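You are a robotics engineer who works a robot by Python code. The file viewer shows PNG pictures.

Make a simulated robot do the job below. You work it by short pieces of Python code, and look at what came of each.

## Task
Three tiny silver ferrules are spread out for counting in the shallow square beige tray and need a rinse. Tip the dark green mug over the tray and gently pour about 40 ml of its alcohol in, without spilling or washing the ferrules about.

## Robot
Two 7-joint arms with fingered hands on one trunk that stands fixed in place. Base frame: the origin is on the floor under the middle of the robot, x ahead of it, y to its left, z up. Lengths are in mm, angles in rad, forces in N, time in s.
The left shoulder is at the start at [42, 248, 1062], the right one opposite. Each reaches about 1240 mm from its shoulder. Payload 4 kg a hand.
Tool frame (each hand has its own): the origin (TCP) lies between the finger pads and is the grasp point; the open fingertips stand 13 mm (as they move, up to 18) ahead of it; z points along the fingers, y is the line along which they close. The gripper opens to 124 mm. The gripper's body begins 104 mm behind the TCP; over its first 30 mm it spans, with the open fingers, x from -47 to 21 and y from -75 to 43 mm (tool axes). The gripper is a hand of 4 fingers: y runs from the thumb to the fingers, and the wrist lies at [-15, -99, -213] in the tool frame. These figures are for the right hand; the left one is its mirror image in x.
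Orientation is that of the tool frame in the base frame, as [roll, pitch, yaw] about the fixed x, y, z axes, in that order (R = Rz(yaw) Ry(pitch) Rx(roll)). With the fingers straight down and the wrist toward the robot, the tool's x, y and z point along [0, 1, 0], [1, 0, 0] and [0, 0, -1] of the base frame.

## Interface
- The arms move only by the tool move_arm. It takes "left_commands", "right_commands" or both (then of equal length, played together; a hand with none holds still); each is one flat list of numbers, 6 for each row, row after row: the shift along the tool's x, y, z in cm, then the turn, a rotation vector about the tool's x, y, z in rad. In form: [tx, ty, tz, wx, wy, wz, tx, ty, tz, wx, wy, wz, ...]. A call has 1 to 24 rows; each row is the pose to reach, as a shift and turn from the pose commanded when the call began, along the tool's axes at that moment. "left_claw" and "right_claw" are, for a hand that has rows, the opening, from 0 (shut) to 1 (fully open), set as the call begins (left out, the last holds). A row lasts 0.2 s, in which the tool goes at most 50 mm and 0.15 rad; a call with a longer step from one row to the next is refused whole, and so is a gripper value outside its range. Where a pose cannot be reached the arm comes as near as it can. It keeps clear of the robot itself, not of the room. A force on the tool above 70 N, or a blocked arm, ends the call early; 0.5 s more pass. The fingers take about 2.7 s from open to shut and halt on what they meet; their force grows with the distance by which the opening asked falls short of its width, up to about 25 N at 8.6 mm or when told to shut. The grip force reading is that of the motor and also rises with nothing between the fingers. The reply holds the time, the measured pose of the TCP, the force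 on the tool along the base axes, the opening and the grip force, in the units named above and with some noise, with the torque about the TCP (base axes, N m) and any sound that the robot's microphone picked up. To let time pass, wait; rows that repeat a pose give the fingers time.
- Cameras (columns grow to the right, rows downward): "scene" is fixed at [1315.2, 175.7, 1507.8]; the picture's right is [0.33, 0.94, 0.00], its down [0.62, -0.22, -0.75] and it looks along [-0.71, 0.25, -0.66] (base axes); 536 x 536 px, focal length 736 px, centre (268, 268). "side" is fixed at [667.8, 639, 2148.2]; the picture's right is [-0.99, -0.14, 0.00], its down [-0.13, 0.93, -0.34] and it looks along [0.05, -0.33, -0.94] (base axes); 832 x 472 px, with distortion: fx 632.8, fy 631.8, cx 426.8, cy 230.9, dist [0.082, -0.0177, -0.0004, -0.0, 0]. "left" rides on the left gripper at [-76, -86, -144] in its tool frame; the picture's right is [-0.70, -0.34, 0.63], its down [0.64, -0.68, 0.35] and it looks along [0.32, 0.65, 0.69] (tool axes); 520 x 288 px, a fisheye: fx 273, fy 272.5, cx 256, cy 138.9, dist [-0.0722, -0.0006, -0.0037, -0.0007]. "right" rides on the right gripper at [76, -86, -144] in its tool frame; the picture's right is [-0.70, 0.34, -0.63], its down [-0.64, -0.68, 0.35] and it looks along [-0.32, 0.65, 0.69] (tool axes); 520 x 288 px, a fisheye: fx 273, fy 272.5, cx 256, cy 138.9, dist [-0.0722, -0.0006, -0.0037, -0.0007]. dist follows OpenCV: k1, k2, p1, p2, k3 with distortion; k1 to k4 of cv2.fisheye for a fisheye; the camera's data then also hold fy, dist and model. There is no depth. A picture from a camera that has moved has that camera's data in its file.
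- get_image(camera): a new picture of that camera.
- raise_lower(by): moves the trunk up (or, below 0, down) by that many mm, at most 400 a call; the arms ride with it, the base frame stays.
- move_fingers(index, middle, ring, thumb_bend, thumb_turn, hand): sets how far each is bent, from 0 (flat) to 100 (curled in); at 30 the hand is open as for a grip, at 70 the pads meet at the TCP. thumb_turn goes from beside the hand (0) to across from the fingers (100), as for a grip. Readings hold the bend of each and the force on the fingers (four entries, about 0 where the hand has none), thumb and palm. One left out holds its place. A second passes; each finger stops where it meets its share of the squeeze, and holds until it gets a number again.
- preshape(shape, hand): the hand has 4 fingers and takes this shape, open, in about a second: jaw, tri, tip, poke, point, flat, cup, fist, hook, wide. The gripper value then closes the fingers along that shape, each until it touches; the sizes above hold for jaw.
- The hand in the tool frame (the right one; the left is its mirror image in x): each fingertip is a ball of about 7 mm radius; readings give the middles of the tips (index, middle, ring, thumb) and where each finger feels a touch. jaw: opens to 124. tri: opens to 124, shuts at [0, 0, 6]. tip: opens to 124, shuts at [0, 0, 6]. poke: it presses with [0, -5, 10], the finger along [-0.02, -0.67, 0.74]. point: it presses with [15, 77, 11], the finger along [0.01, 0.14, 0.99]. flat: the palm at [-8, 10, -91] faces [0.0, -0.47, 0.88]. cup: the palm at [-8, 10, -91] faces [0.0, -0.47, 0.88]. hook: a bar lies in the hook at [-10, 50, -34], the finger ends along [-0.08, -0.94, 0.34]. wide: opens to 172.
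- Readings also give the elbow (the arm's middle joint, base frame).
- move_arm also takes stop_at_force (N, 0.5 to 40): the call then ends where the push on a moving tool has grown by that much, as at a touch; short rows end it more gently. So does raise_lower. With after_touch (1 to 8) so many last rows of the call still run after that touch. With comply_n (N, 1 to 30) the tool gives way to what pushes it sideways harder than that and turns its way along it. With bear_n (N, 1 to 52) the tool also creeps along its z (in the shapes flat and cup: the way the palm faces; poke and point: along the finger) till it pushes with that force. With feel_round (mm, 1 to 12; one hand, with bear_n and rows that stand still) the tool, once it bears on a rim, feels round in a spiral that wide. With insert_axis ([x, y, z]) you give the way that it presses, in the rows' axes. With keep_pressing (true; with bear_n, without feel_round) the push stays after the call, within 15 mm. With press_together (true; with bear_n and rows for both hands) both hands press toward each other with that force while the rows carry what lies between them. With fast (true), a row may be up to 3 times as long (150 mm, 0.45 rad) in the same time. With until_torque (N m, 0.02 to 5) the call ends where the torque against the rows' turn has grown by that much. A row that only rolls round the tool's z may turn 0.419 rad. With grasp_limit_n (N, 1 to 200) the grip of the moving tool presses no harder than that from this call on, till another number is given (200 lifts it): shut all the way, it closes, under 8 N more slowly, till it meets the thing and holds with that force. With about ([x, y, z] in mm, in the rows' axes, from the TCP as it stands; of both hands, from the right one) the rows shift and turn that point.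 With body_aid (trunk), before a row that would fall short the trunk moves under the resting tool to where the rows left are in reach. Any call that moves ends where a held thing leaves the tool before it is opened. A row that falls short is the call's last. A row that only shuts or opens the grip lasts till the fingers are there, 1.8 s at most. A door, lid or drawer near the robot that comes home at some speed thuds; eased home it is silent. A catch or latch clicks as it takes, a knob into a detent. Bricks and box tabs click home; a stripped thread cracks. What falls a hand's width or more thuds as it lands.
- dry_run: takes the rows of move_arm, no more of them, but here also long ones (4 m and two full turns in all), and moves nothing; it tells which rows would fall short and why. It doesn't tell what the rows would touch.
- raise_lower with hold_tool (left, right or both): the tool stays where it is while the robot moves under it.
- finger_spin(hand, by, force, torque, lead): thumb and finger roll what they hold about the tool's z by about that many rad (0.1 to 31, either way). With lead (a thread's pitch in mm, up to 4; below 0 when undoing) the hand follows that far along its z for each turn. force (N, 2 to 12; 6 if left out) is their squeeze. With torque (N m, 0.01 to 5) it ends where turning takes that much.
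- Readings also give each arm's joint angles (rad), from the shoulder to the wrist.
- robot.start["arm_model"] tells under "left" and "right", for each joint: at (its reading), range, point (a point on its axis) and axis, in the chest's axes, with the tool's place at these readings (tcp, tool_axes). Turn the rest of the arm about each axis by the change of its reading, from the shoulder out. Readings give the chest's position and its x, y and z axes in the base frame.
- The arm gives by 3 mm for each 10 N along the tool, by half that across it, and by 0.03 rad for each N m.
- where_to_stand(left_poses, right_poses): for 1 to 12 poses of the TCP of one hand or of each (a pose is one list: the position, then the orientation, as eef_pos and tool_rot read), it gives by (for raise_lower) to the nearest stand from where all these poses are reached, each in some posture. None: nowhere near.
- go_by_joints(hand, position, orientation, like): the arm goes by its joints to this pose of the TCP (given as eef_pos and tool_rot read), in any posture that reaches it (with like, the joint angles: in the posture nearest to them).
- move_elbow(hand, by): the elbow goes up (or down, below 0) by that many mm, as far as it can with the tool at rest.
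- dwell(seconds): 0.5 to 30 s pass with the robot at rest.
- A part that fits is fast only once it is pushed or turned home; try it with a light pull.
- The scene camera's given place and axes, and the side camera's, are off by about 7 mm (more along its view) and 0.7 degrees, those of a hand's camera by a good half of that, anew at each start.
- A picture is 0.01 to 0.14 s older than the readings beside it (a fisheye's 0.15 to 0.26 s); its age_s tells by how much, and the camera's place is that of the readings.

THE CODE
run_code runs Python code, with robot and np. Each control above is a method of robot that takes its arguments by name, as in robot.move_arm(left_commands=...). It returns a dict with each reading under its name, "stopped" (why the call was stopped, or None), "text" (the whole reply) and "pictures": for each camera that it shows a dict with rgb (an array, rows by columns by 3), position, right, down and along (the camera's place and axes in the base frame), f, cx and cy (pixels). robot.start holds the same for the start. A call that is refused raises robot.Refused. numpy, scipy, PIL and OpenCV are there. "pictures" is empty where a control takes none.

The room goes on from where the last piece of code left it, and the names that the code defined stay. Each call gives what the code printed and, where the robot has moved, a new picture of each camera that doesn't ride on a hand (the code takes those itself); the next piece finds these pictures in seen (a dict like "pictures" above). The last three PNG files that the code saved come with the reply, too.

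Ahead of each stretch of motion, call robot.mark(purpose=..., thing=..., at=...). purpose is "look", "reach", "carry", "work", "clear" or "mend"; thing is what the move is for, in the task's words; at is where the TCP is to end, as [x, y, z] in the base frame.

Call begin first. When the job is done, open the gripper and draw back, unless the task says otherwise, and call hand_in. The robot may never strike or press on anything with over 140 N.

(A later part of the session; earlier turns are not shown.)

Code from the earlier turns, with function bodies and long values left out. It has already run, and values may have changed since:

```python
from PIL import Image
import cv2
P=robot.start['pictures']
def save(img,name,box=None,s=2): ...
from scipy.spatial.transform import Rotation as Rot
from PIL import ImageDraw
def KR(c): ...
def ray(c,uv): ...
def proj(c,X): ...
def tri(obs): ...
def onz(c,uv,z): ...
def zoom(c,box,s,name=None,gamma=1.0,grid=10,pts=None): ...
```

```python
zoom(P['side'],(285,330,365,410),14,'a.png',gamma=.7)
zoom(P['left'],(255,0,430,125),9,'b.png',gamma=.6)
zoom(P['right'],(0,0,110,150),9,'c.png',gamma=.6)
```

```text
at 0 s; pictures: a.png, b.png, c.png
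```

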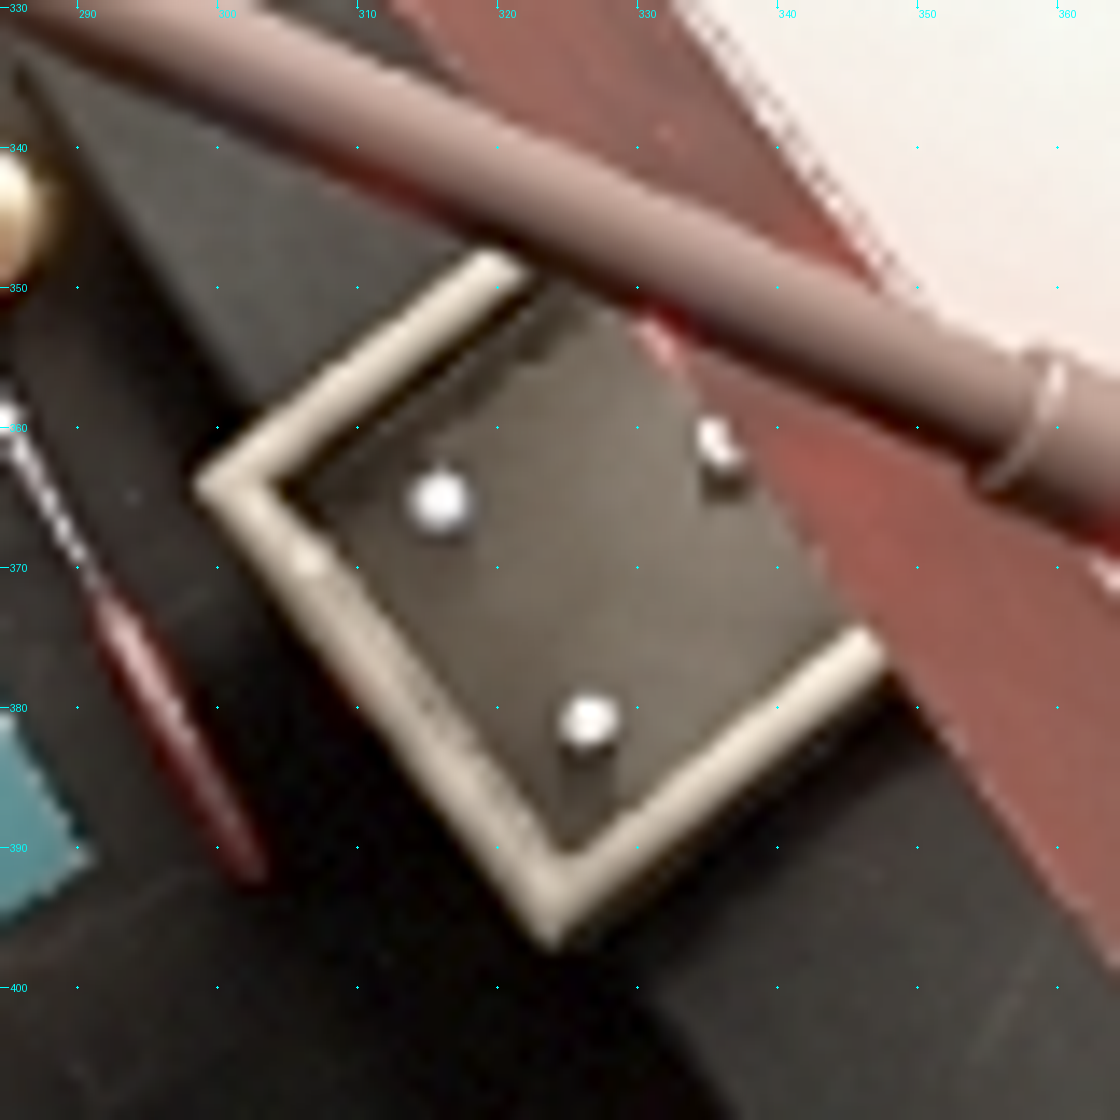

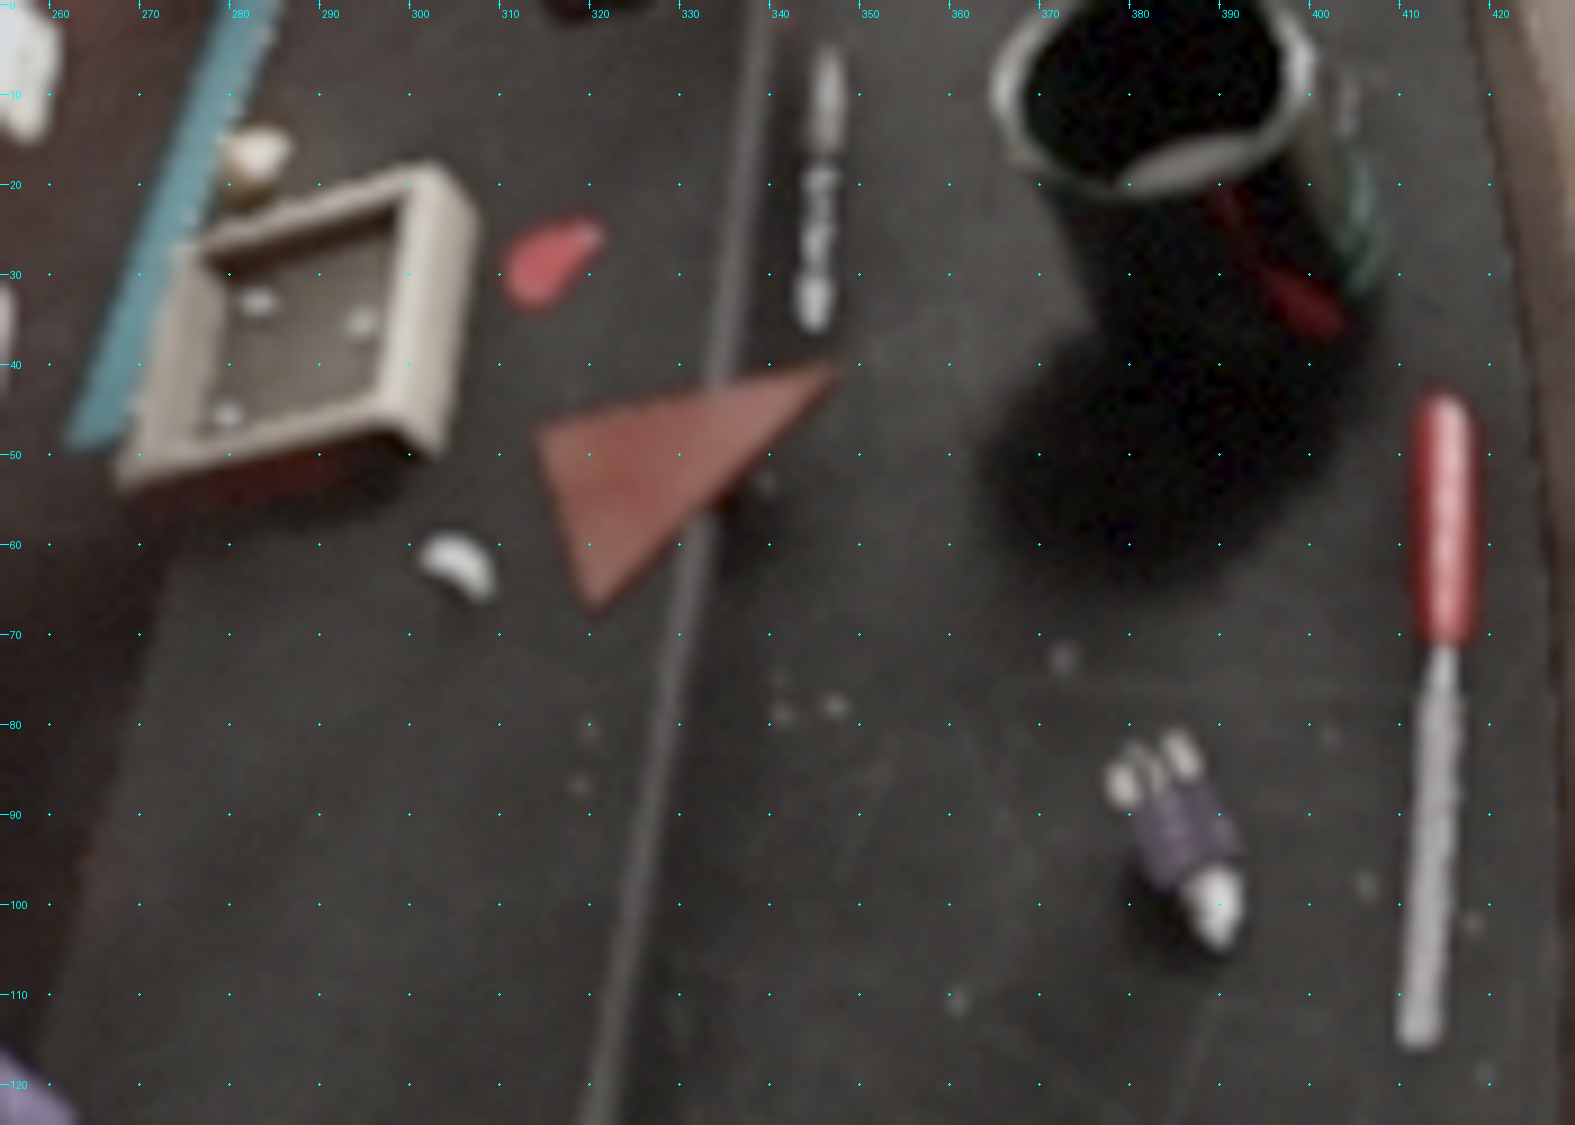

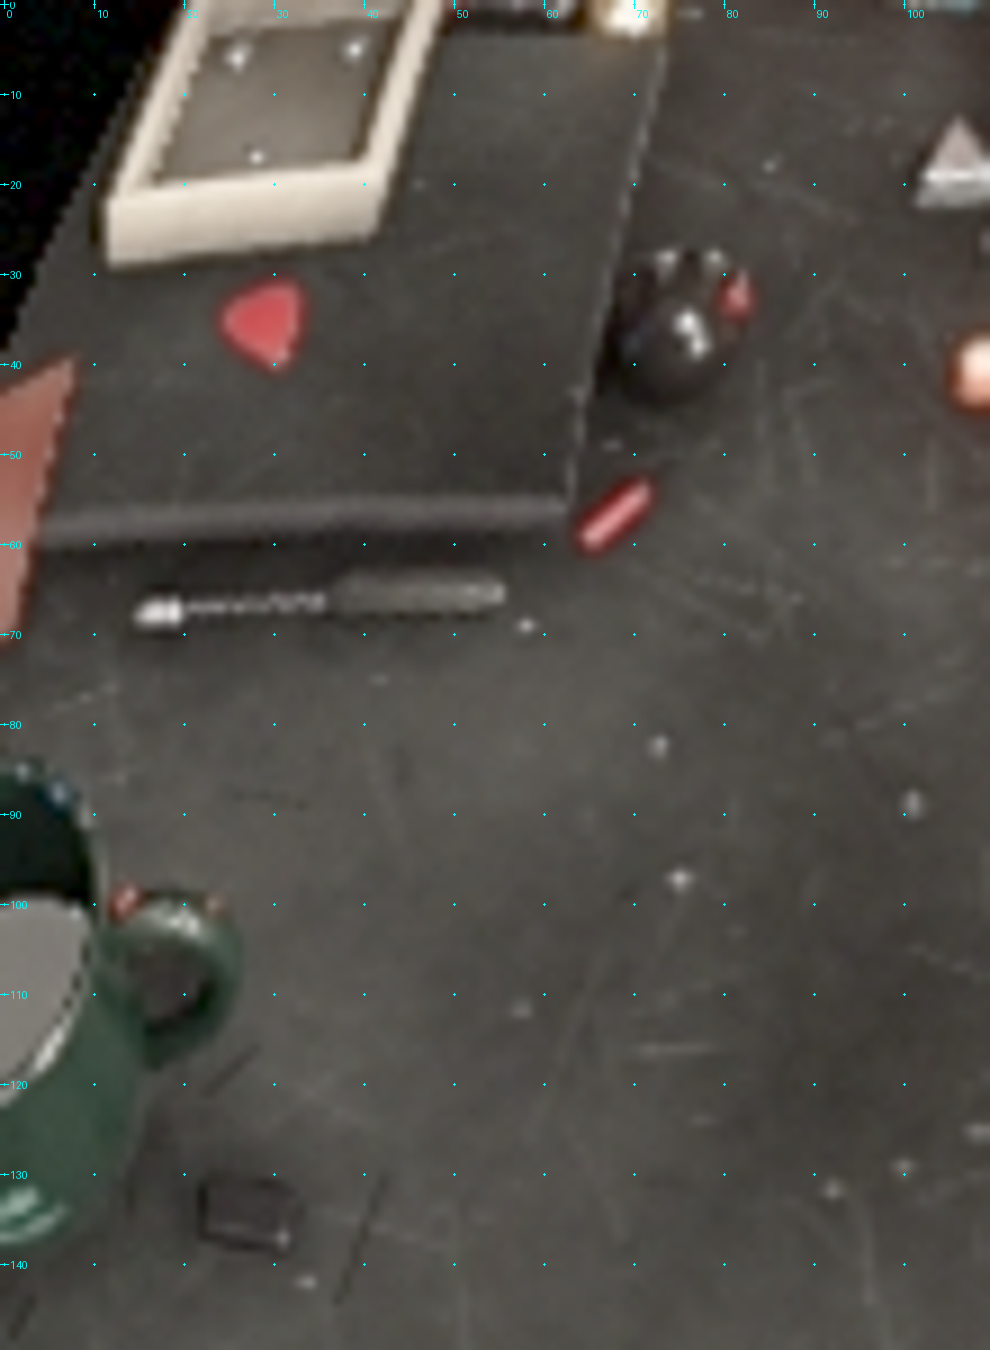

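```python
zoom(P['scene'],(60,390,340,536),6,'a.png',gamma=.7)
zoom(P['side'],(310,200,520,380),7,'b.png',gamma=.7)
zoom(P['right'],(0,0,220,170),7,'c.png',gamma=.7)
```

```text
at 0 s; pictures: a.png, b.png, c.png
```

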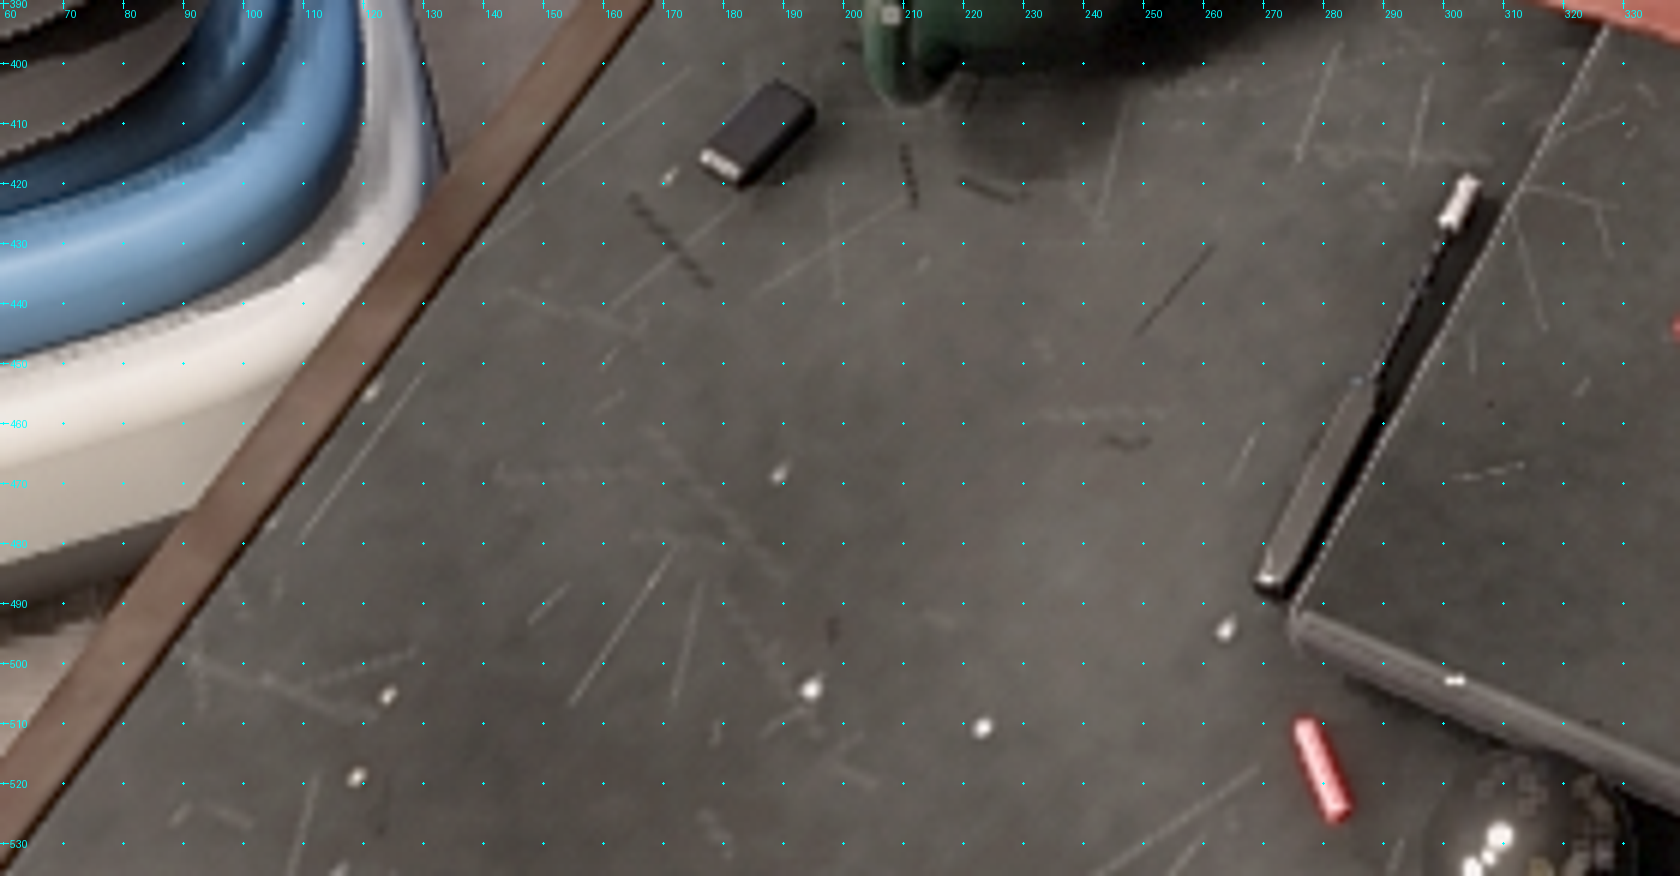

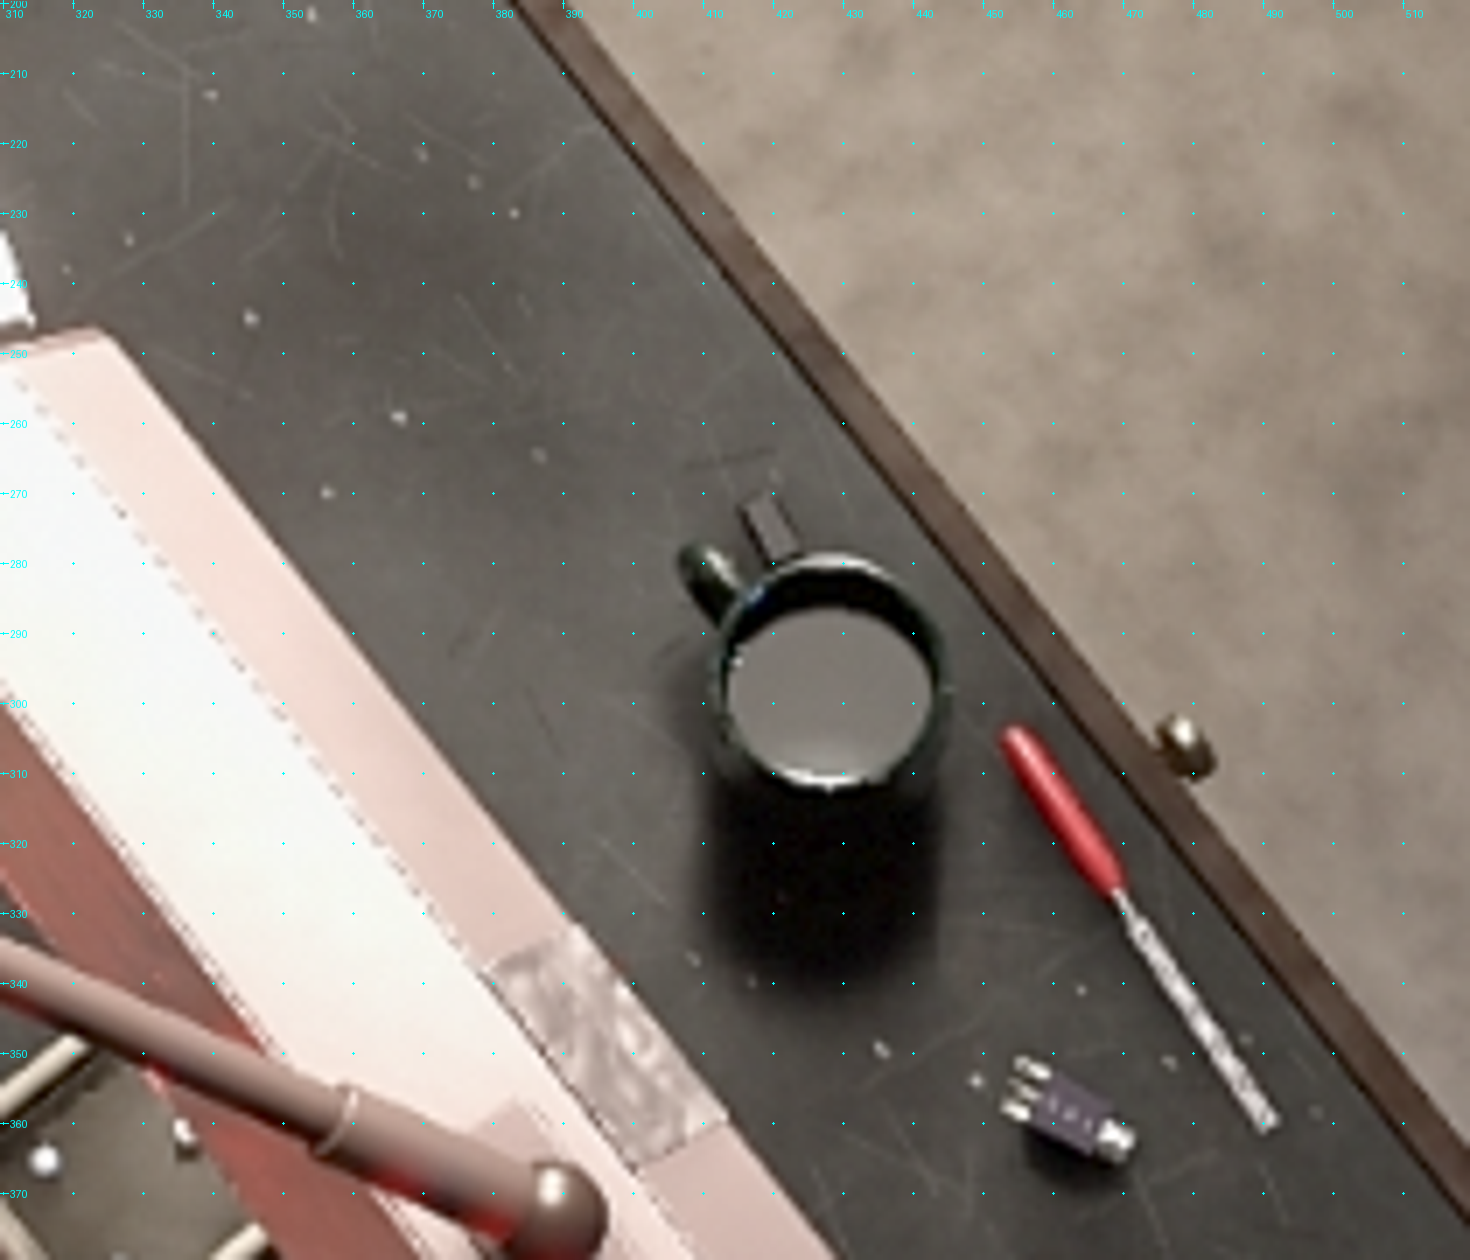

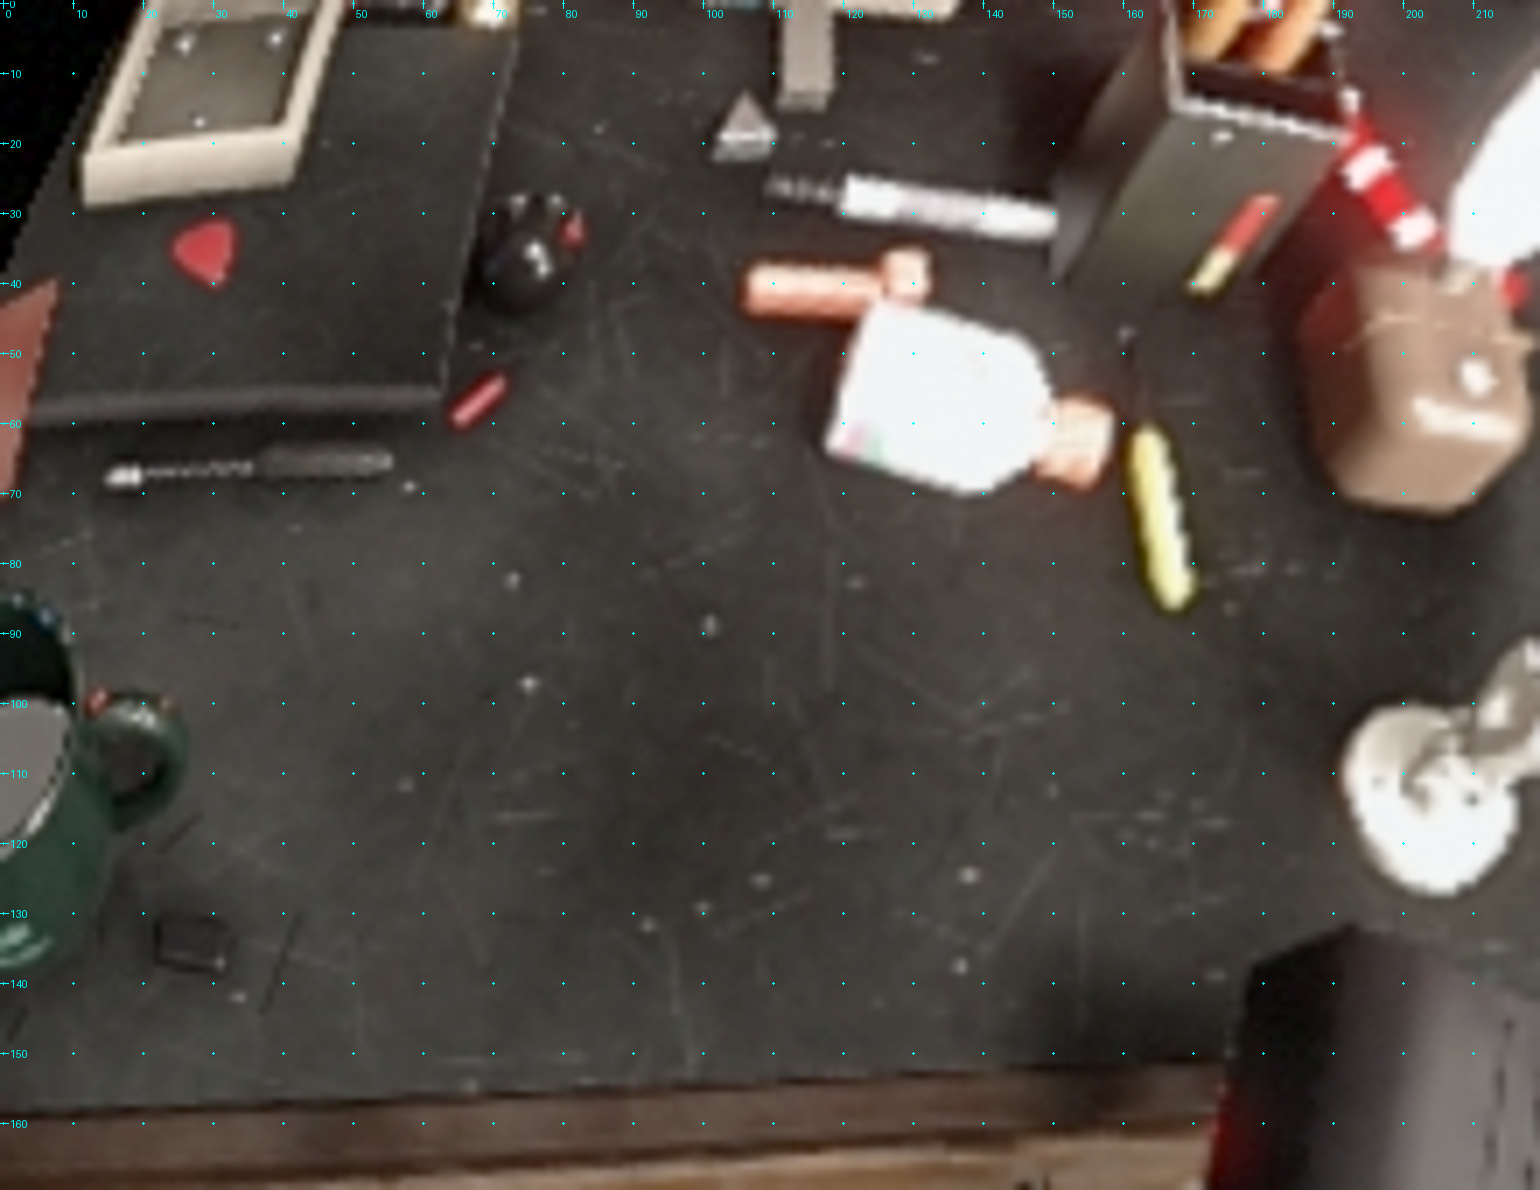

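```python
def pose(r,h): return np.array(r[h+'_eef_pos'],float),Rot.from_euler('xyz',r[h+'_tool_rot']).as_matrix()
def tips(r,h):
    p,R=pose(r,h); return p+np.array(r[h+'_fingertips'])@R.T
TL=tips(robot.start,'left');TR=tips(robot.start,'right')
print(TL,TR)
print(proj(P['scene'],TL),proj(P['side'],TL),proj(P['side'],TR),proj(P['left'],TL),proj(P['right'],TR))
zoom(P['scene'],(300,0,420,120),10,'a.png',gamma=.7,pts=proj(P['scene'],TL))
zoom(P['side'],(370,40,510,130),10,'b.png',gamma=.7,pts=proj(P['side'],TR))
zoom(P['side'],(490,370,690,472),8,'c.png',gamma=.7,pts=proj(P['side'],TL))
```

```text
[[ 512.98948883  572.30941707 1031.0274101 ]
 [ 512.58289644  589.40812711 1029.81135179]
 [ 513.8940084   606.11398275 1035.39125973]
 [ 374.79845763  580.18552577 1035.27779919]] [[ 813.96567514   14.2111501  1084.37372287]
 [ 814.51854795   -2.78913351 1083.40692979]
 [ 814.88300781  -19.97622068 1089.34083269]
 [ 675.80028979    5.37752578 1088.910613  ]]
[[352.4082585   95.93829139]
 [363.91635446  94.59251191]
 [376.07588336  89.28962358]
 [319.03666976  49.1351088 ]] [[524.17100741 429.65344927]
 [523.44866775 440.51068127]
 [522.2820679  451.03001443]
 [608.61020404 448.07584231]] [[397.49055016 102.71991907]
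 [398.60398008  95.26423474]
 [399.67032594  85.8313165 ]
 [469.83036081 106.43864101]] [[249.88849689 126.46534407]
 [237.07772099 140.58310776]
 [219.25671082 149.76002677]
 [313.56744314 289.18034577]] [[261.28368317 125.25123131]
 [274.64008168 138.51324636]
 [292.91976671 148.74039003]
 [198.62854469 289.72187586]]
at 0 s; pictures: a.png, b.png, c.png
```

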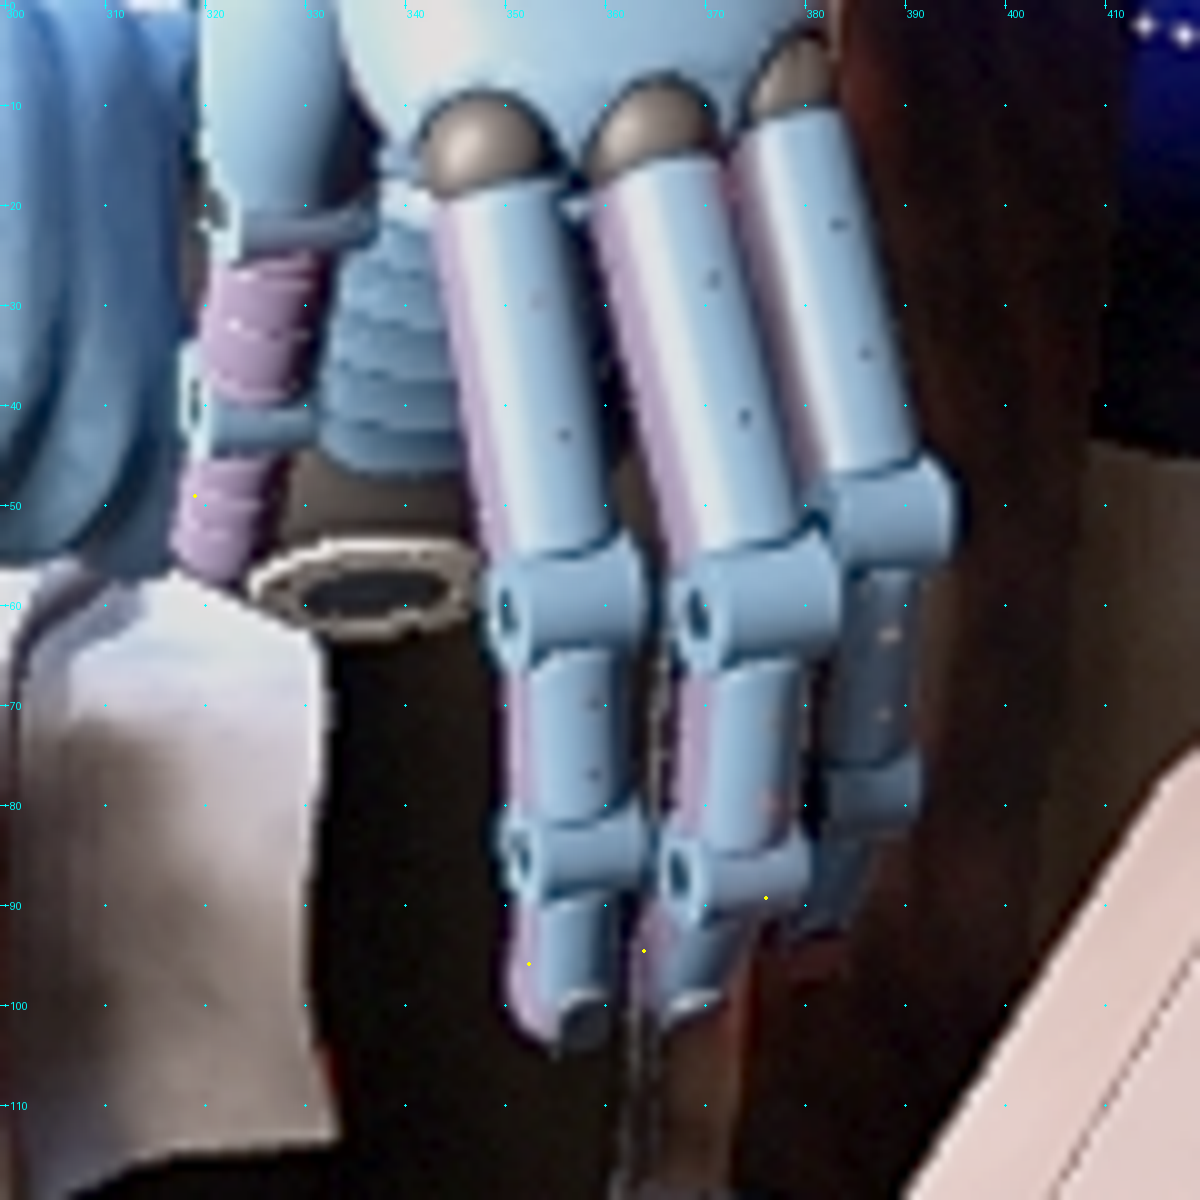

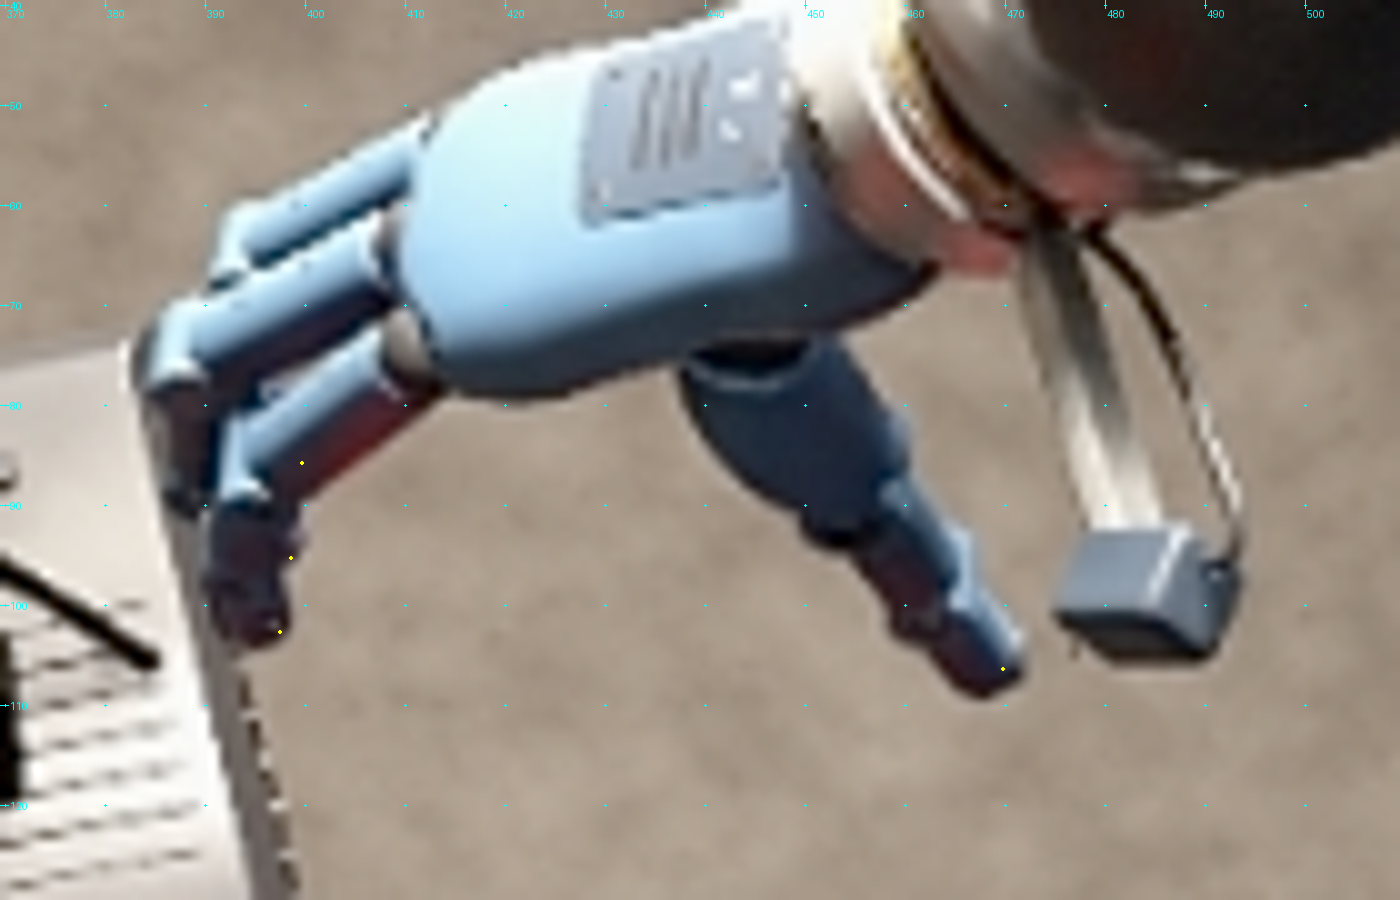

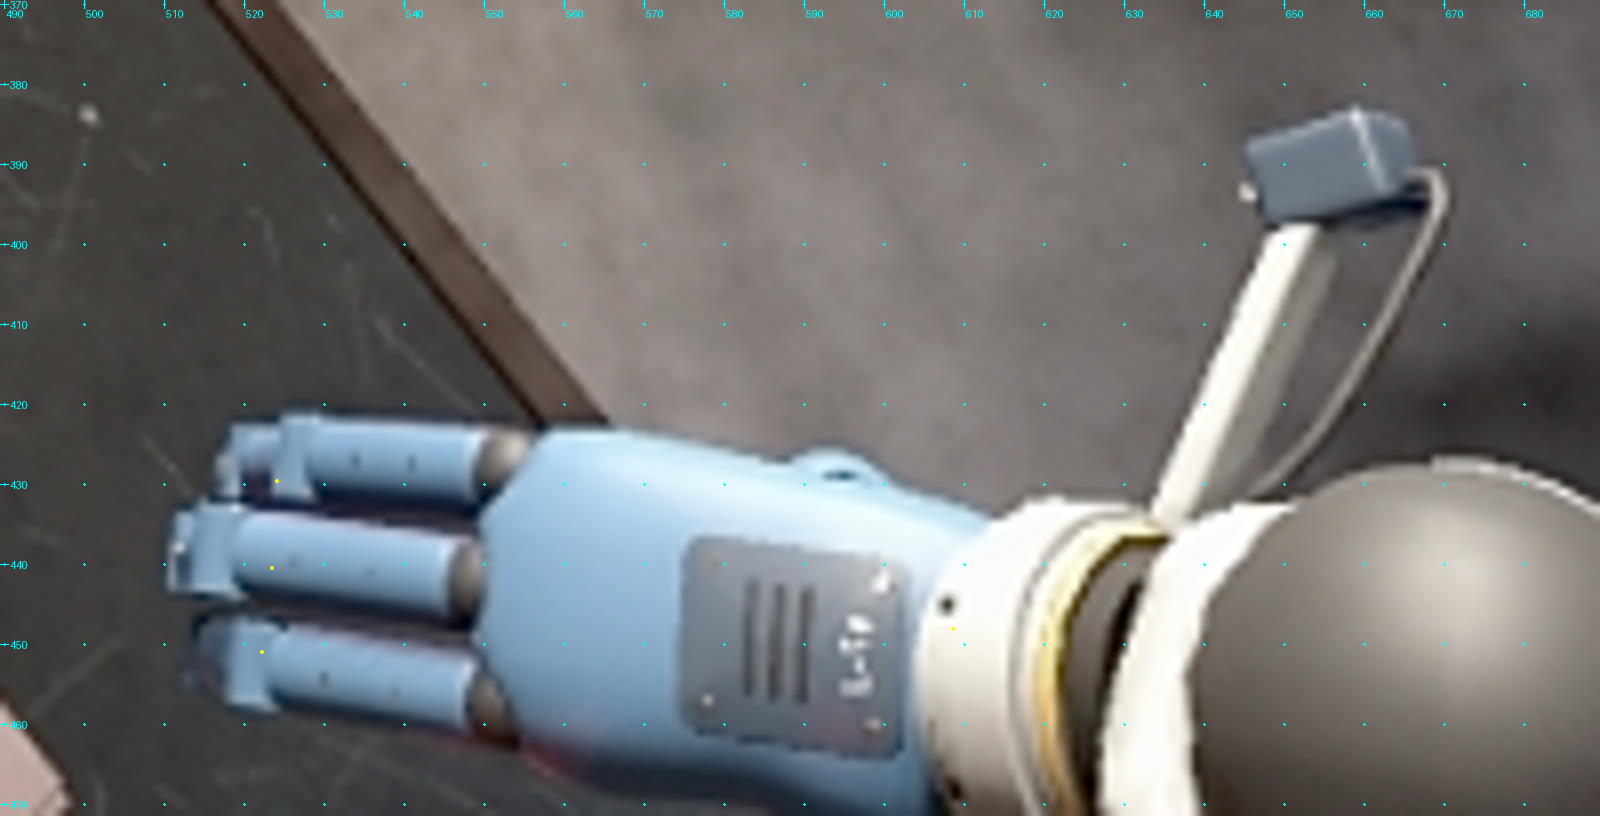

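```python
a=zoom(P['right'],(240,95,330,170),9,gamma=.5,pts=proj(P['right'],TR))
b=zoom(P['left'],(190,95,280,170),9,gamma=.5,pts=proj(P['left'],TL))
im=Image.new('RGB',(a.width*2,a.height));im.paste(a,(0,0));im.paste(b,(a.width,0));im.save('a.png')
zoom(P['scene'],(250,50,536,400),4,'b.png',gamma=.8,grid=20)
zoom(P['side'],(150,230,510,472),4,'c.png',gamma=.8,grid=20)
```

```text
at 0 s; pictures: a.png, b.png, c.png
```

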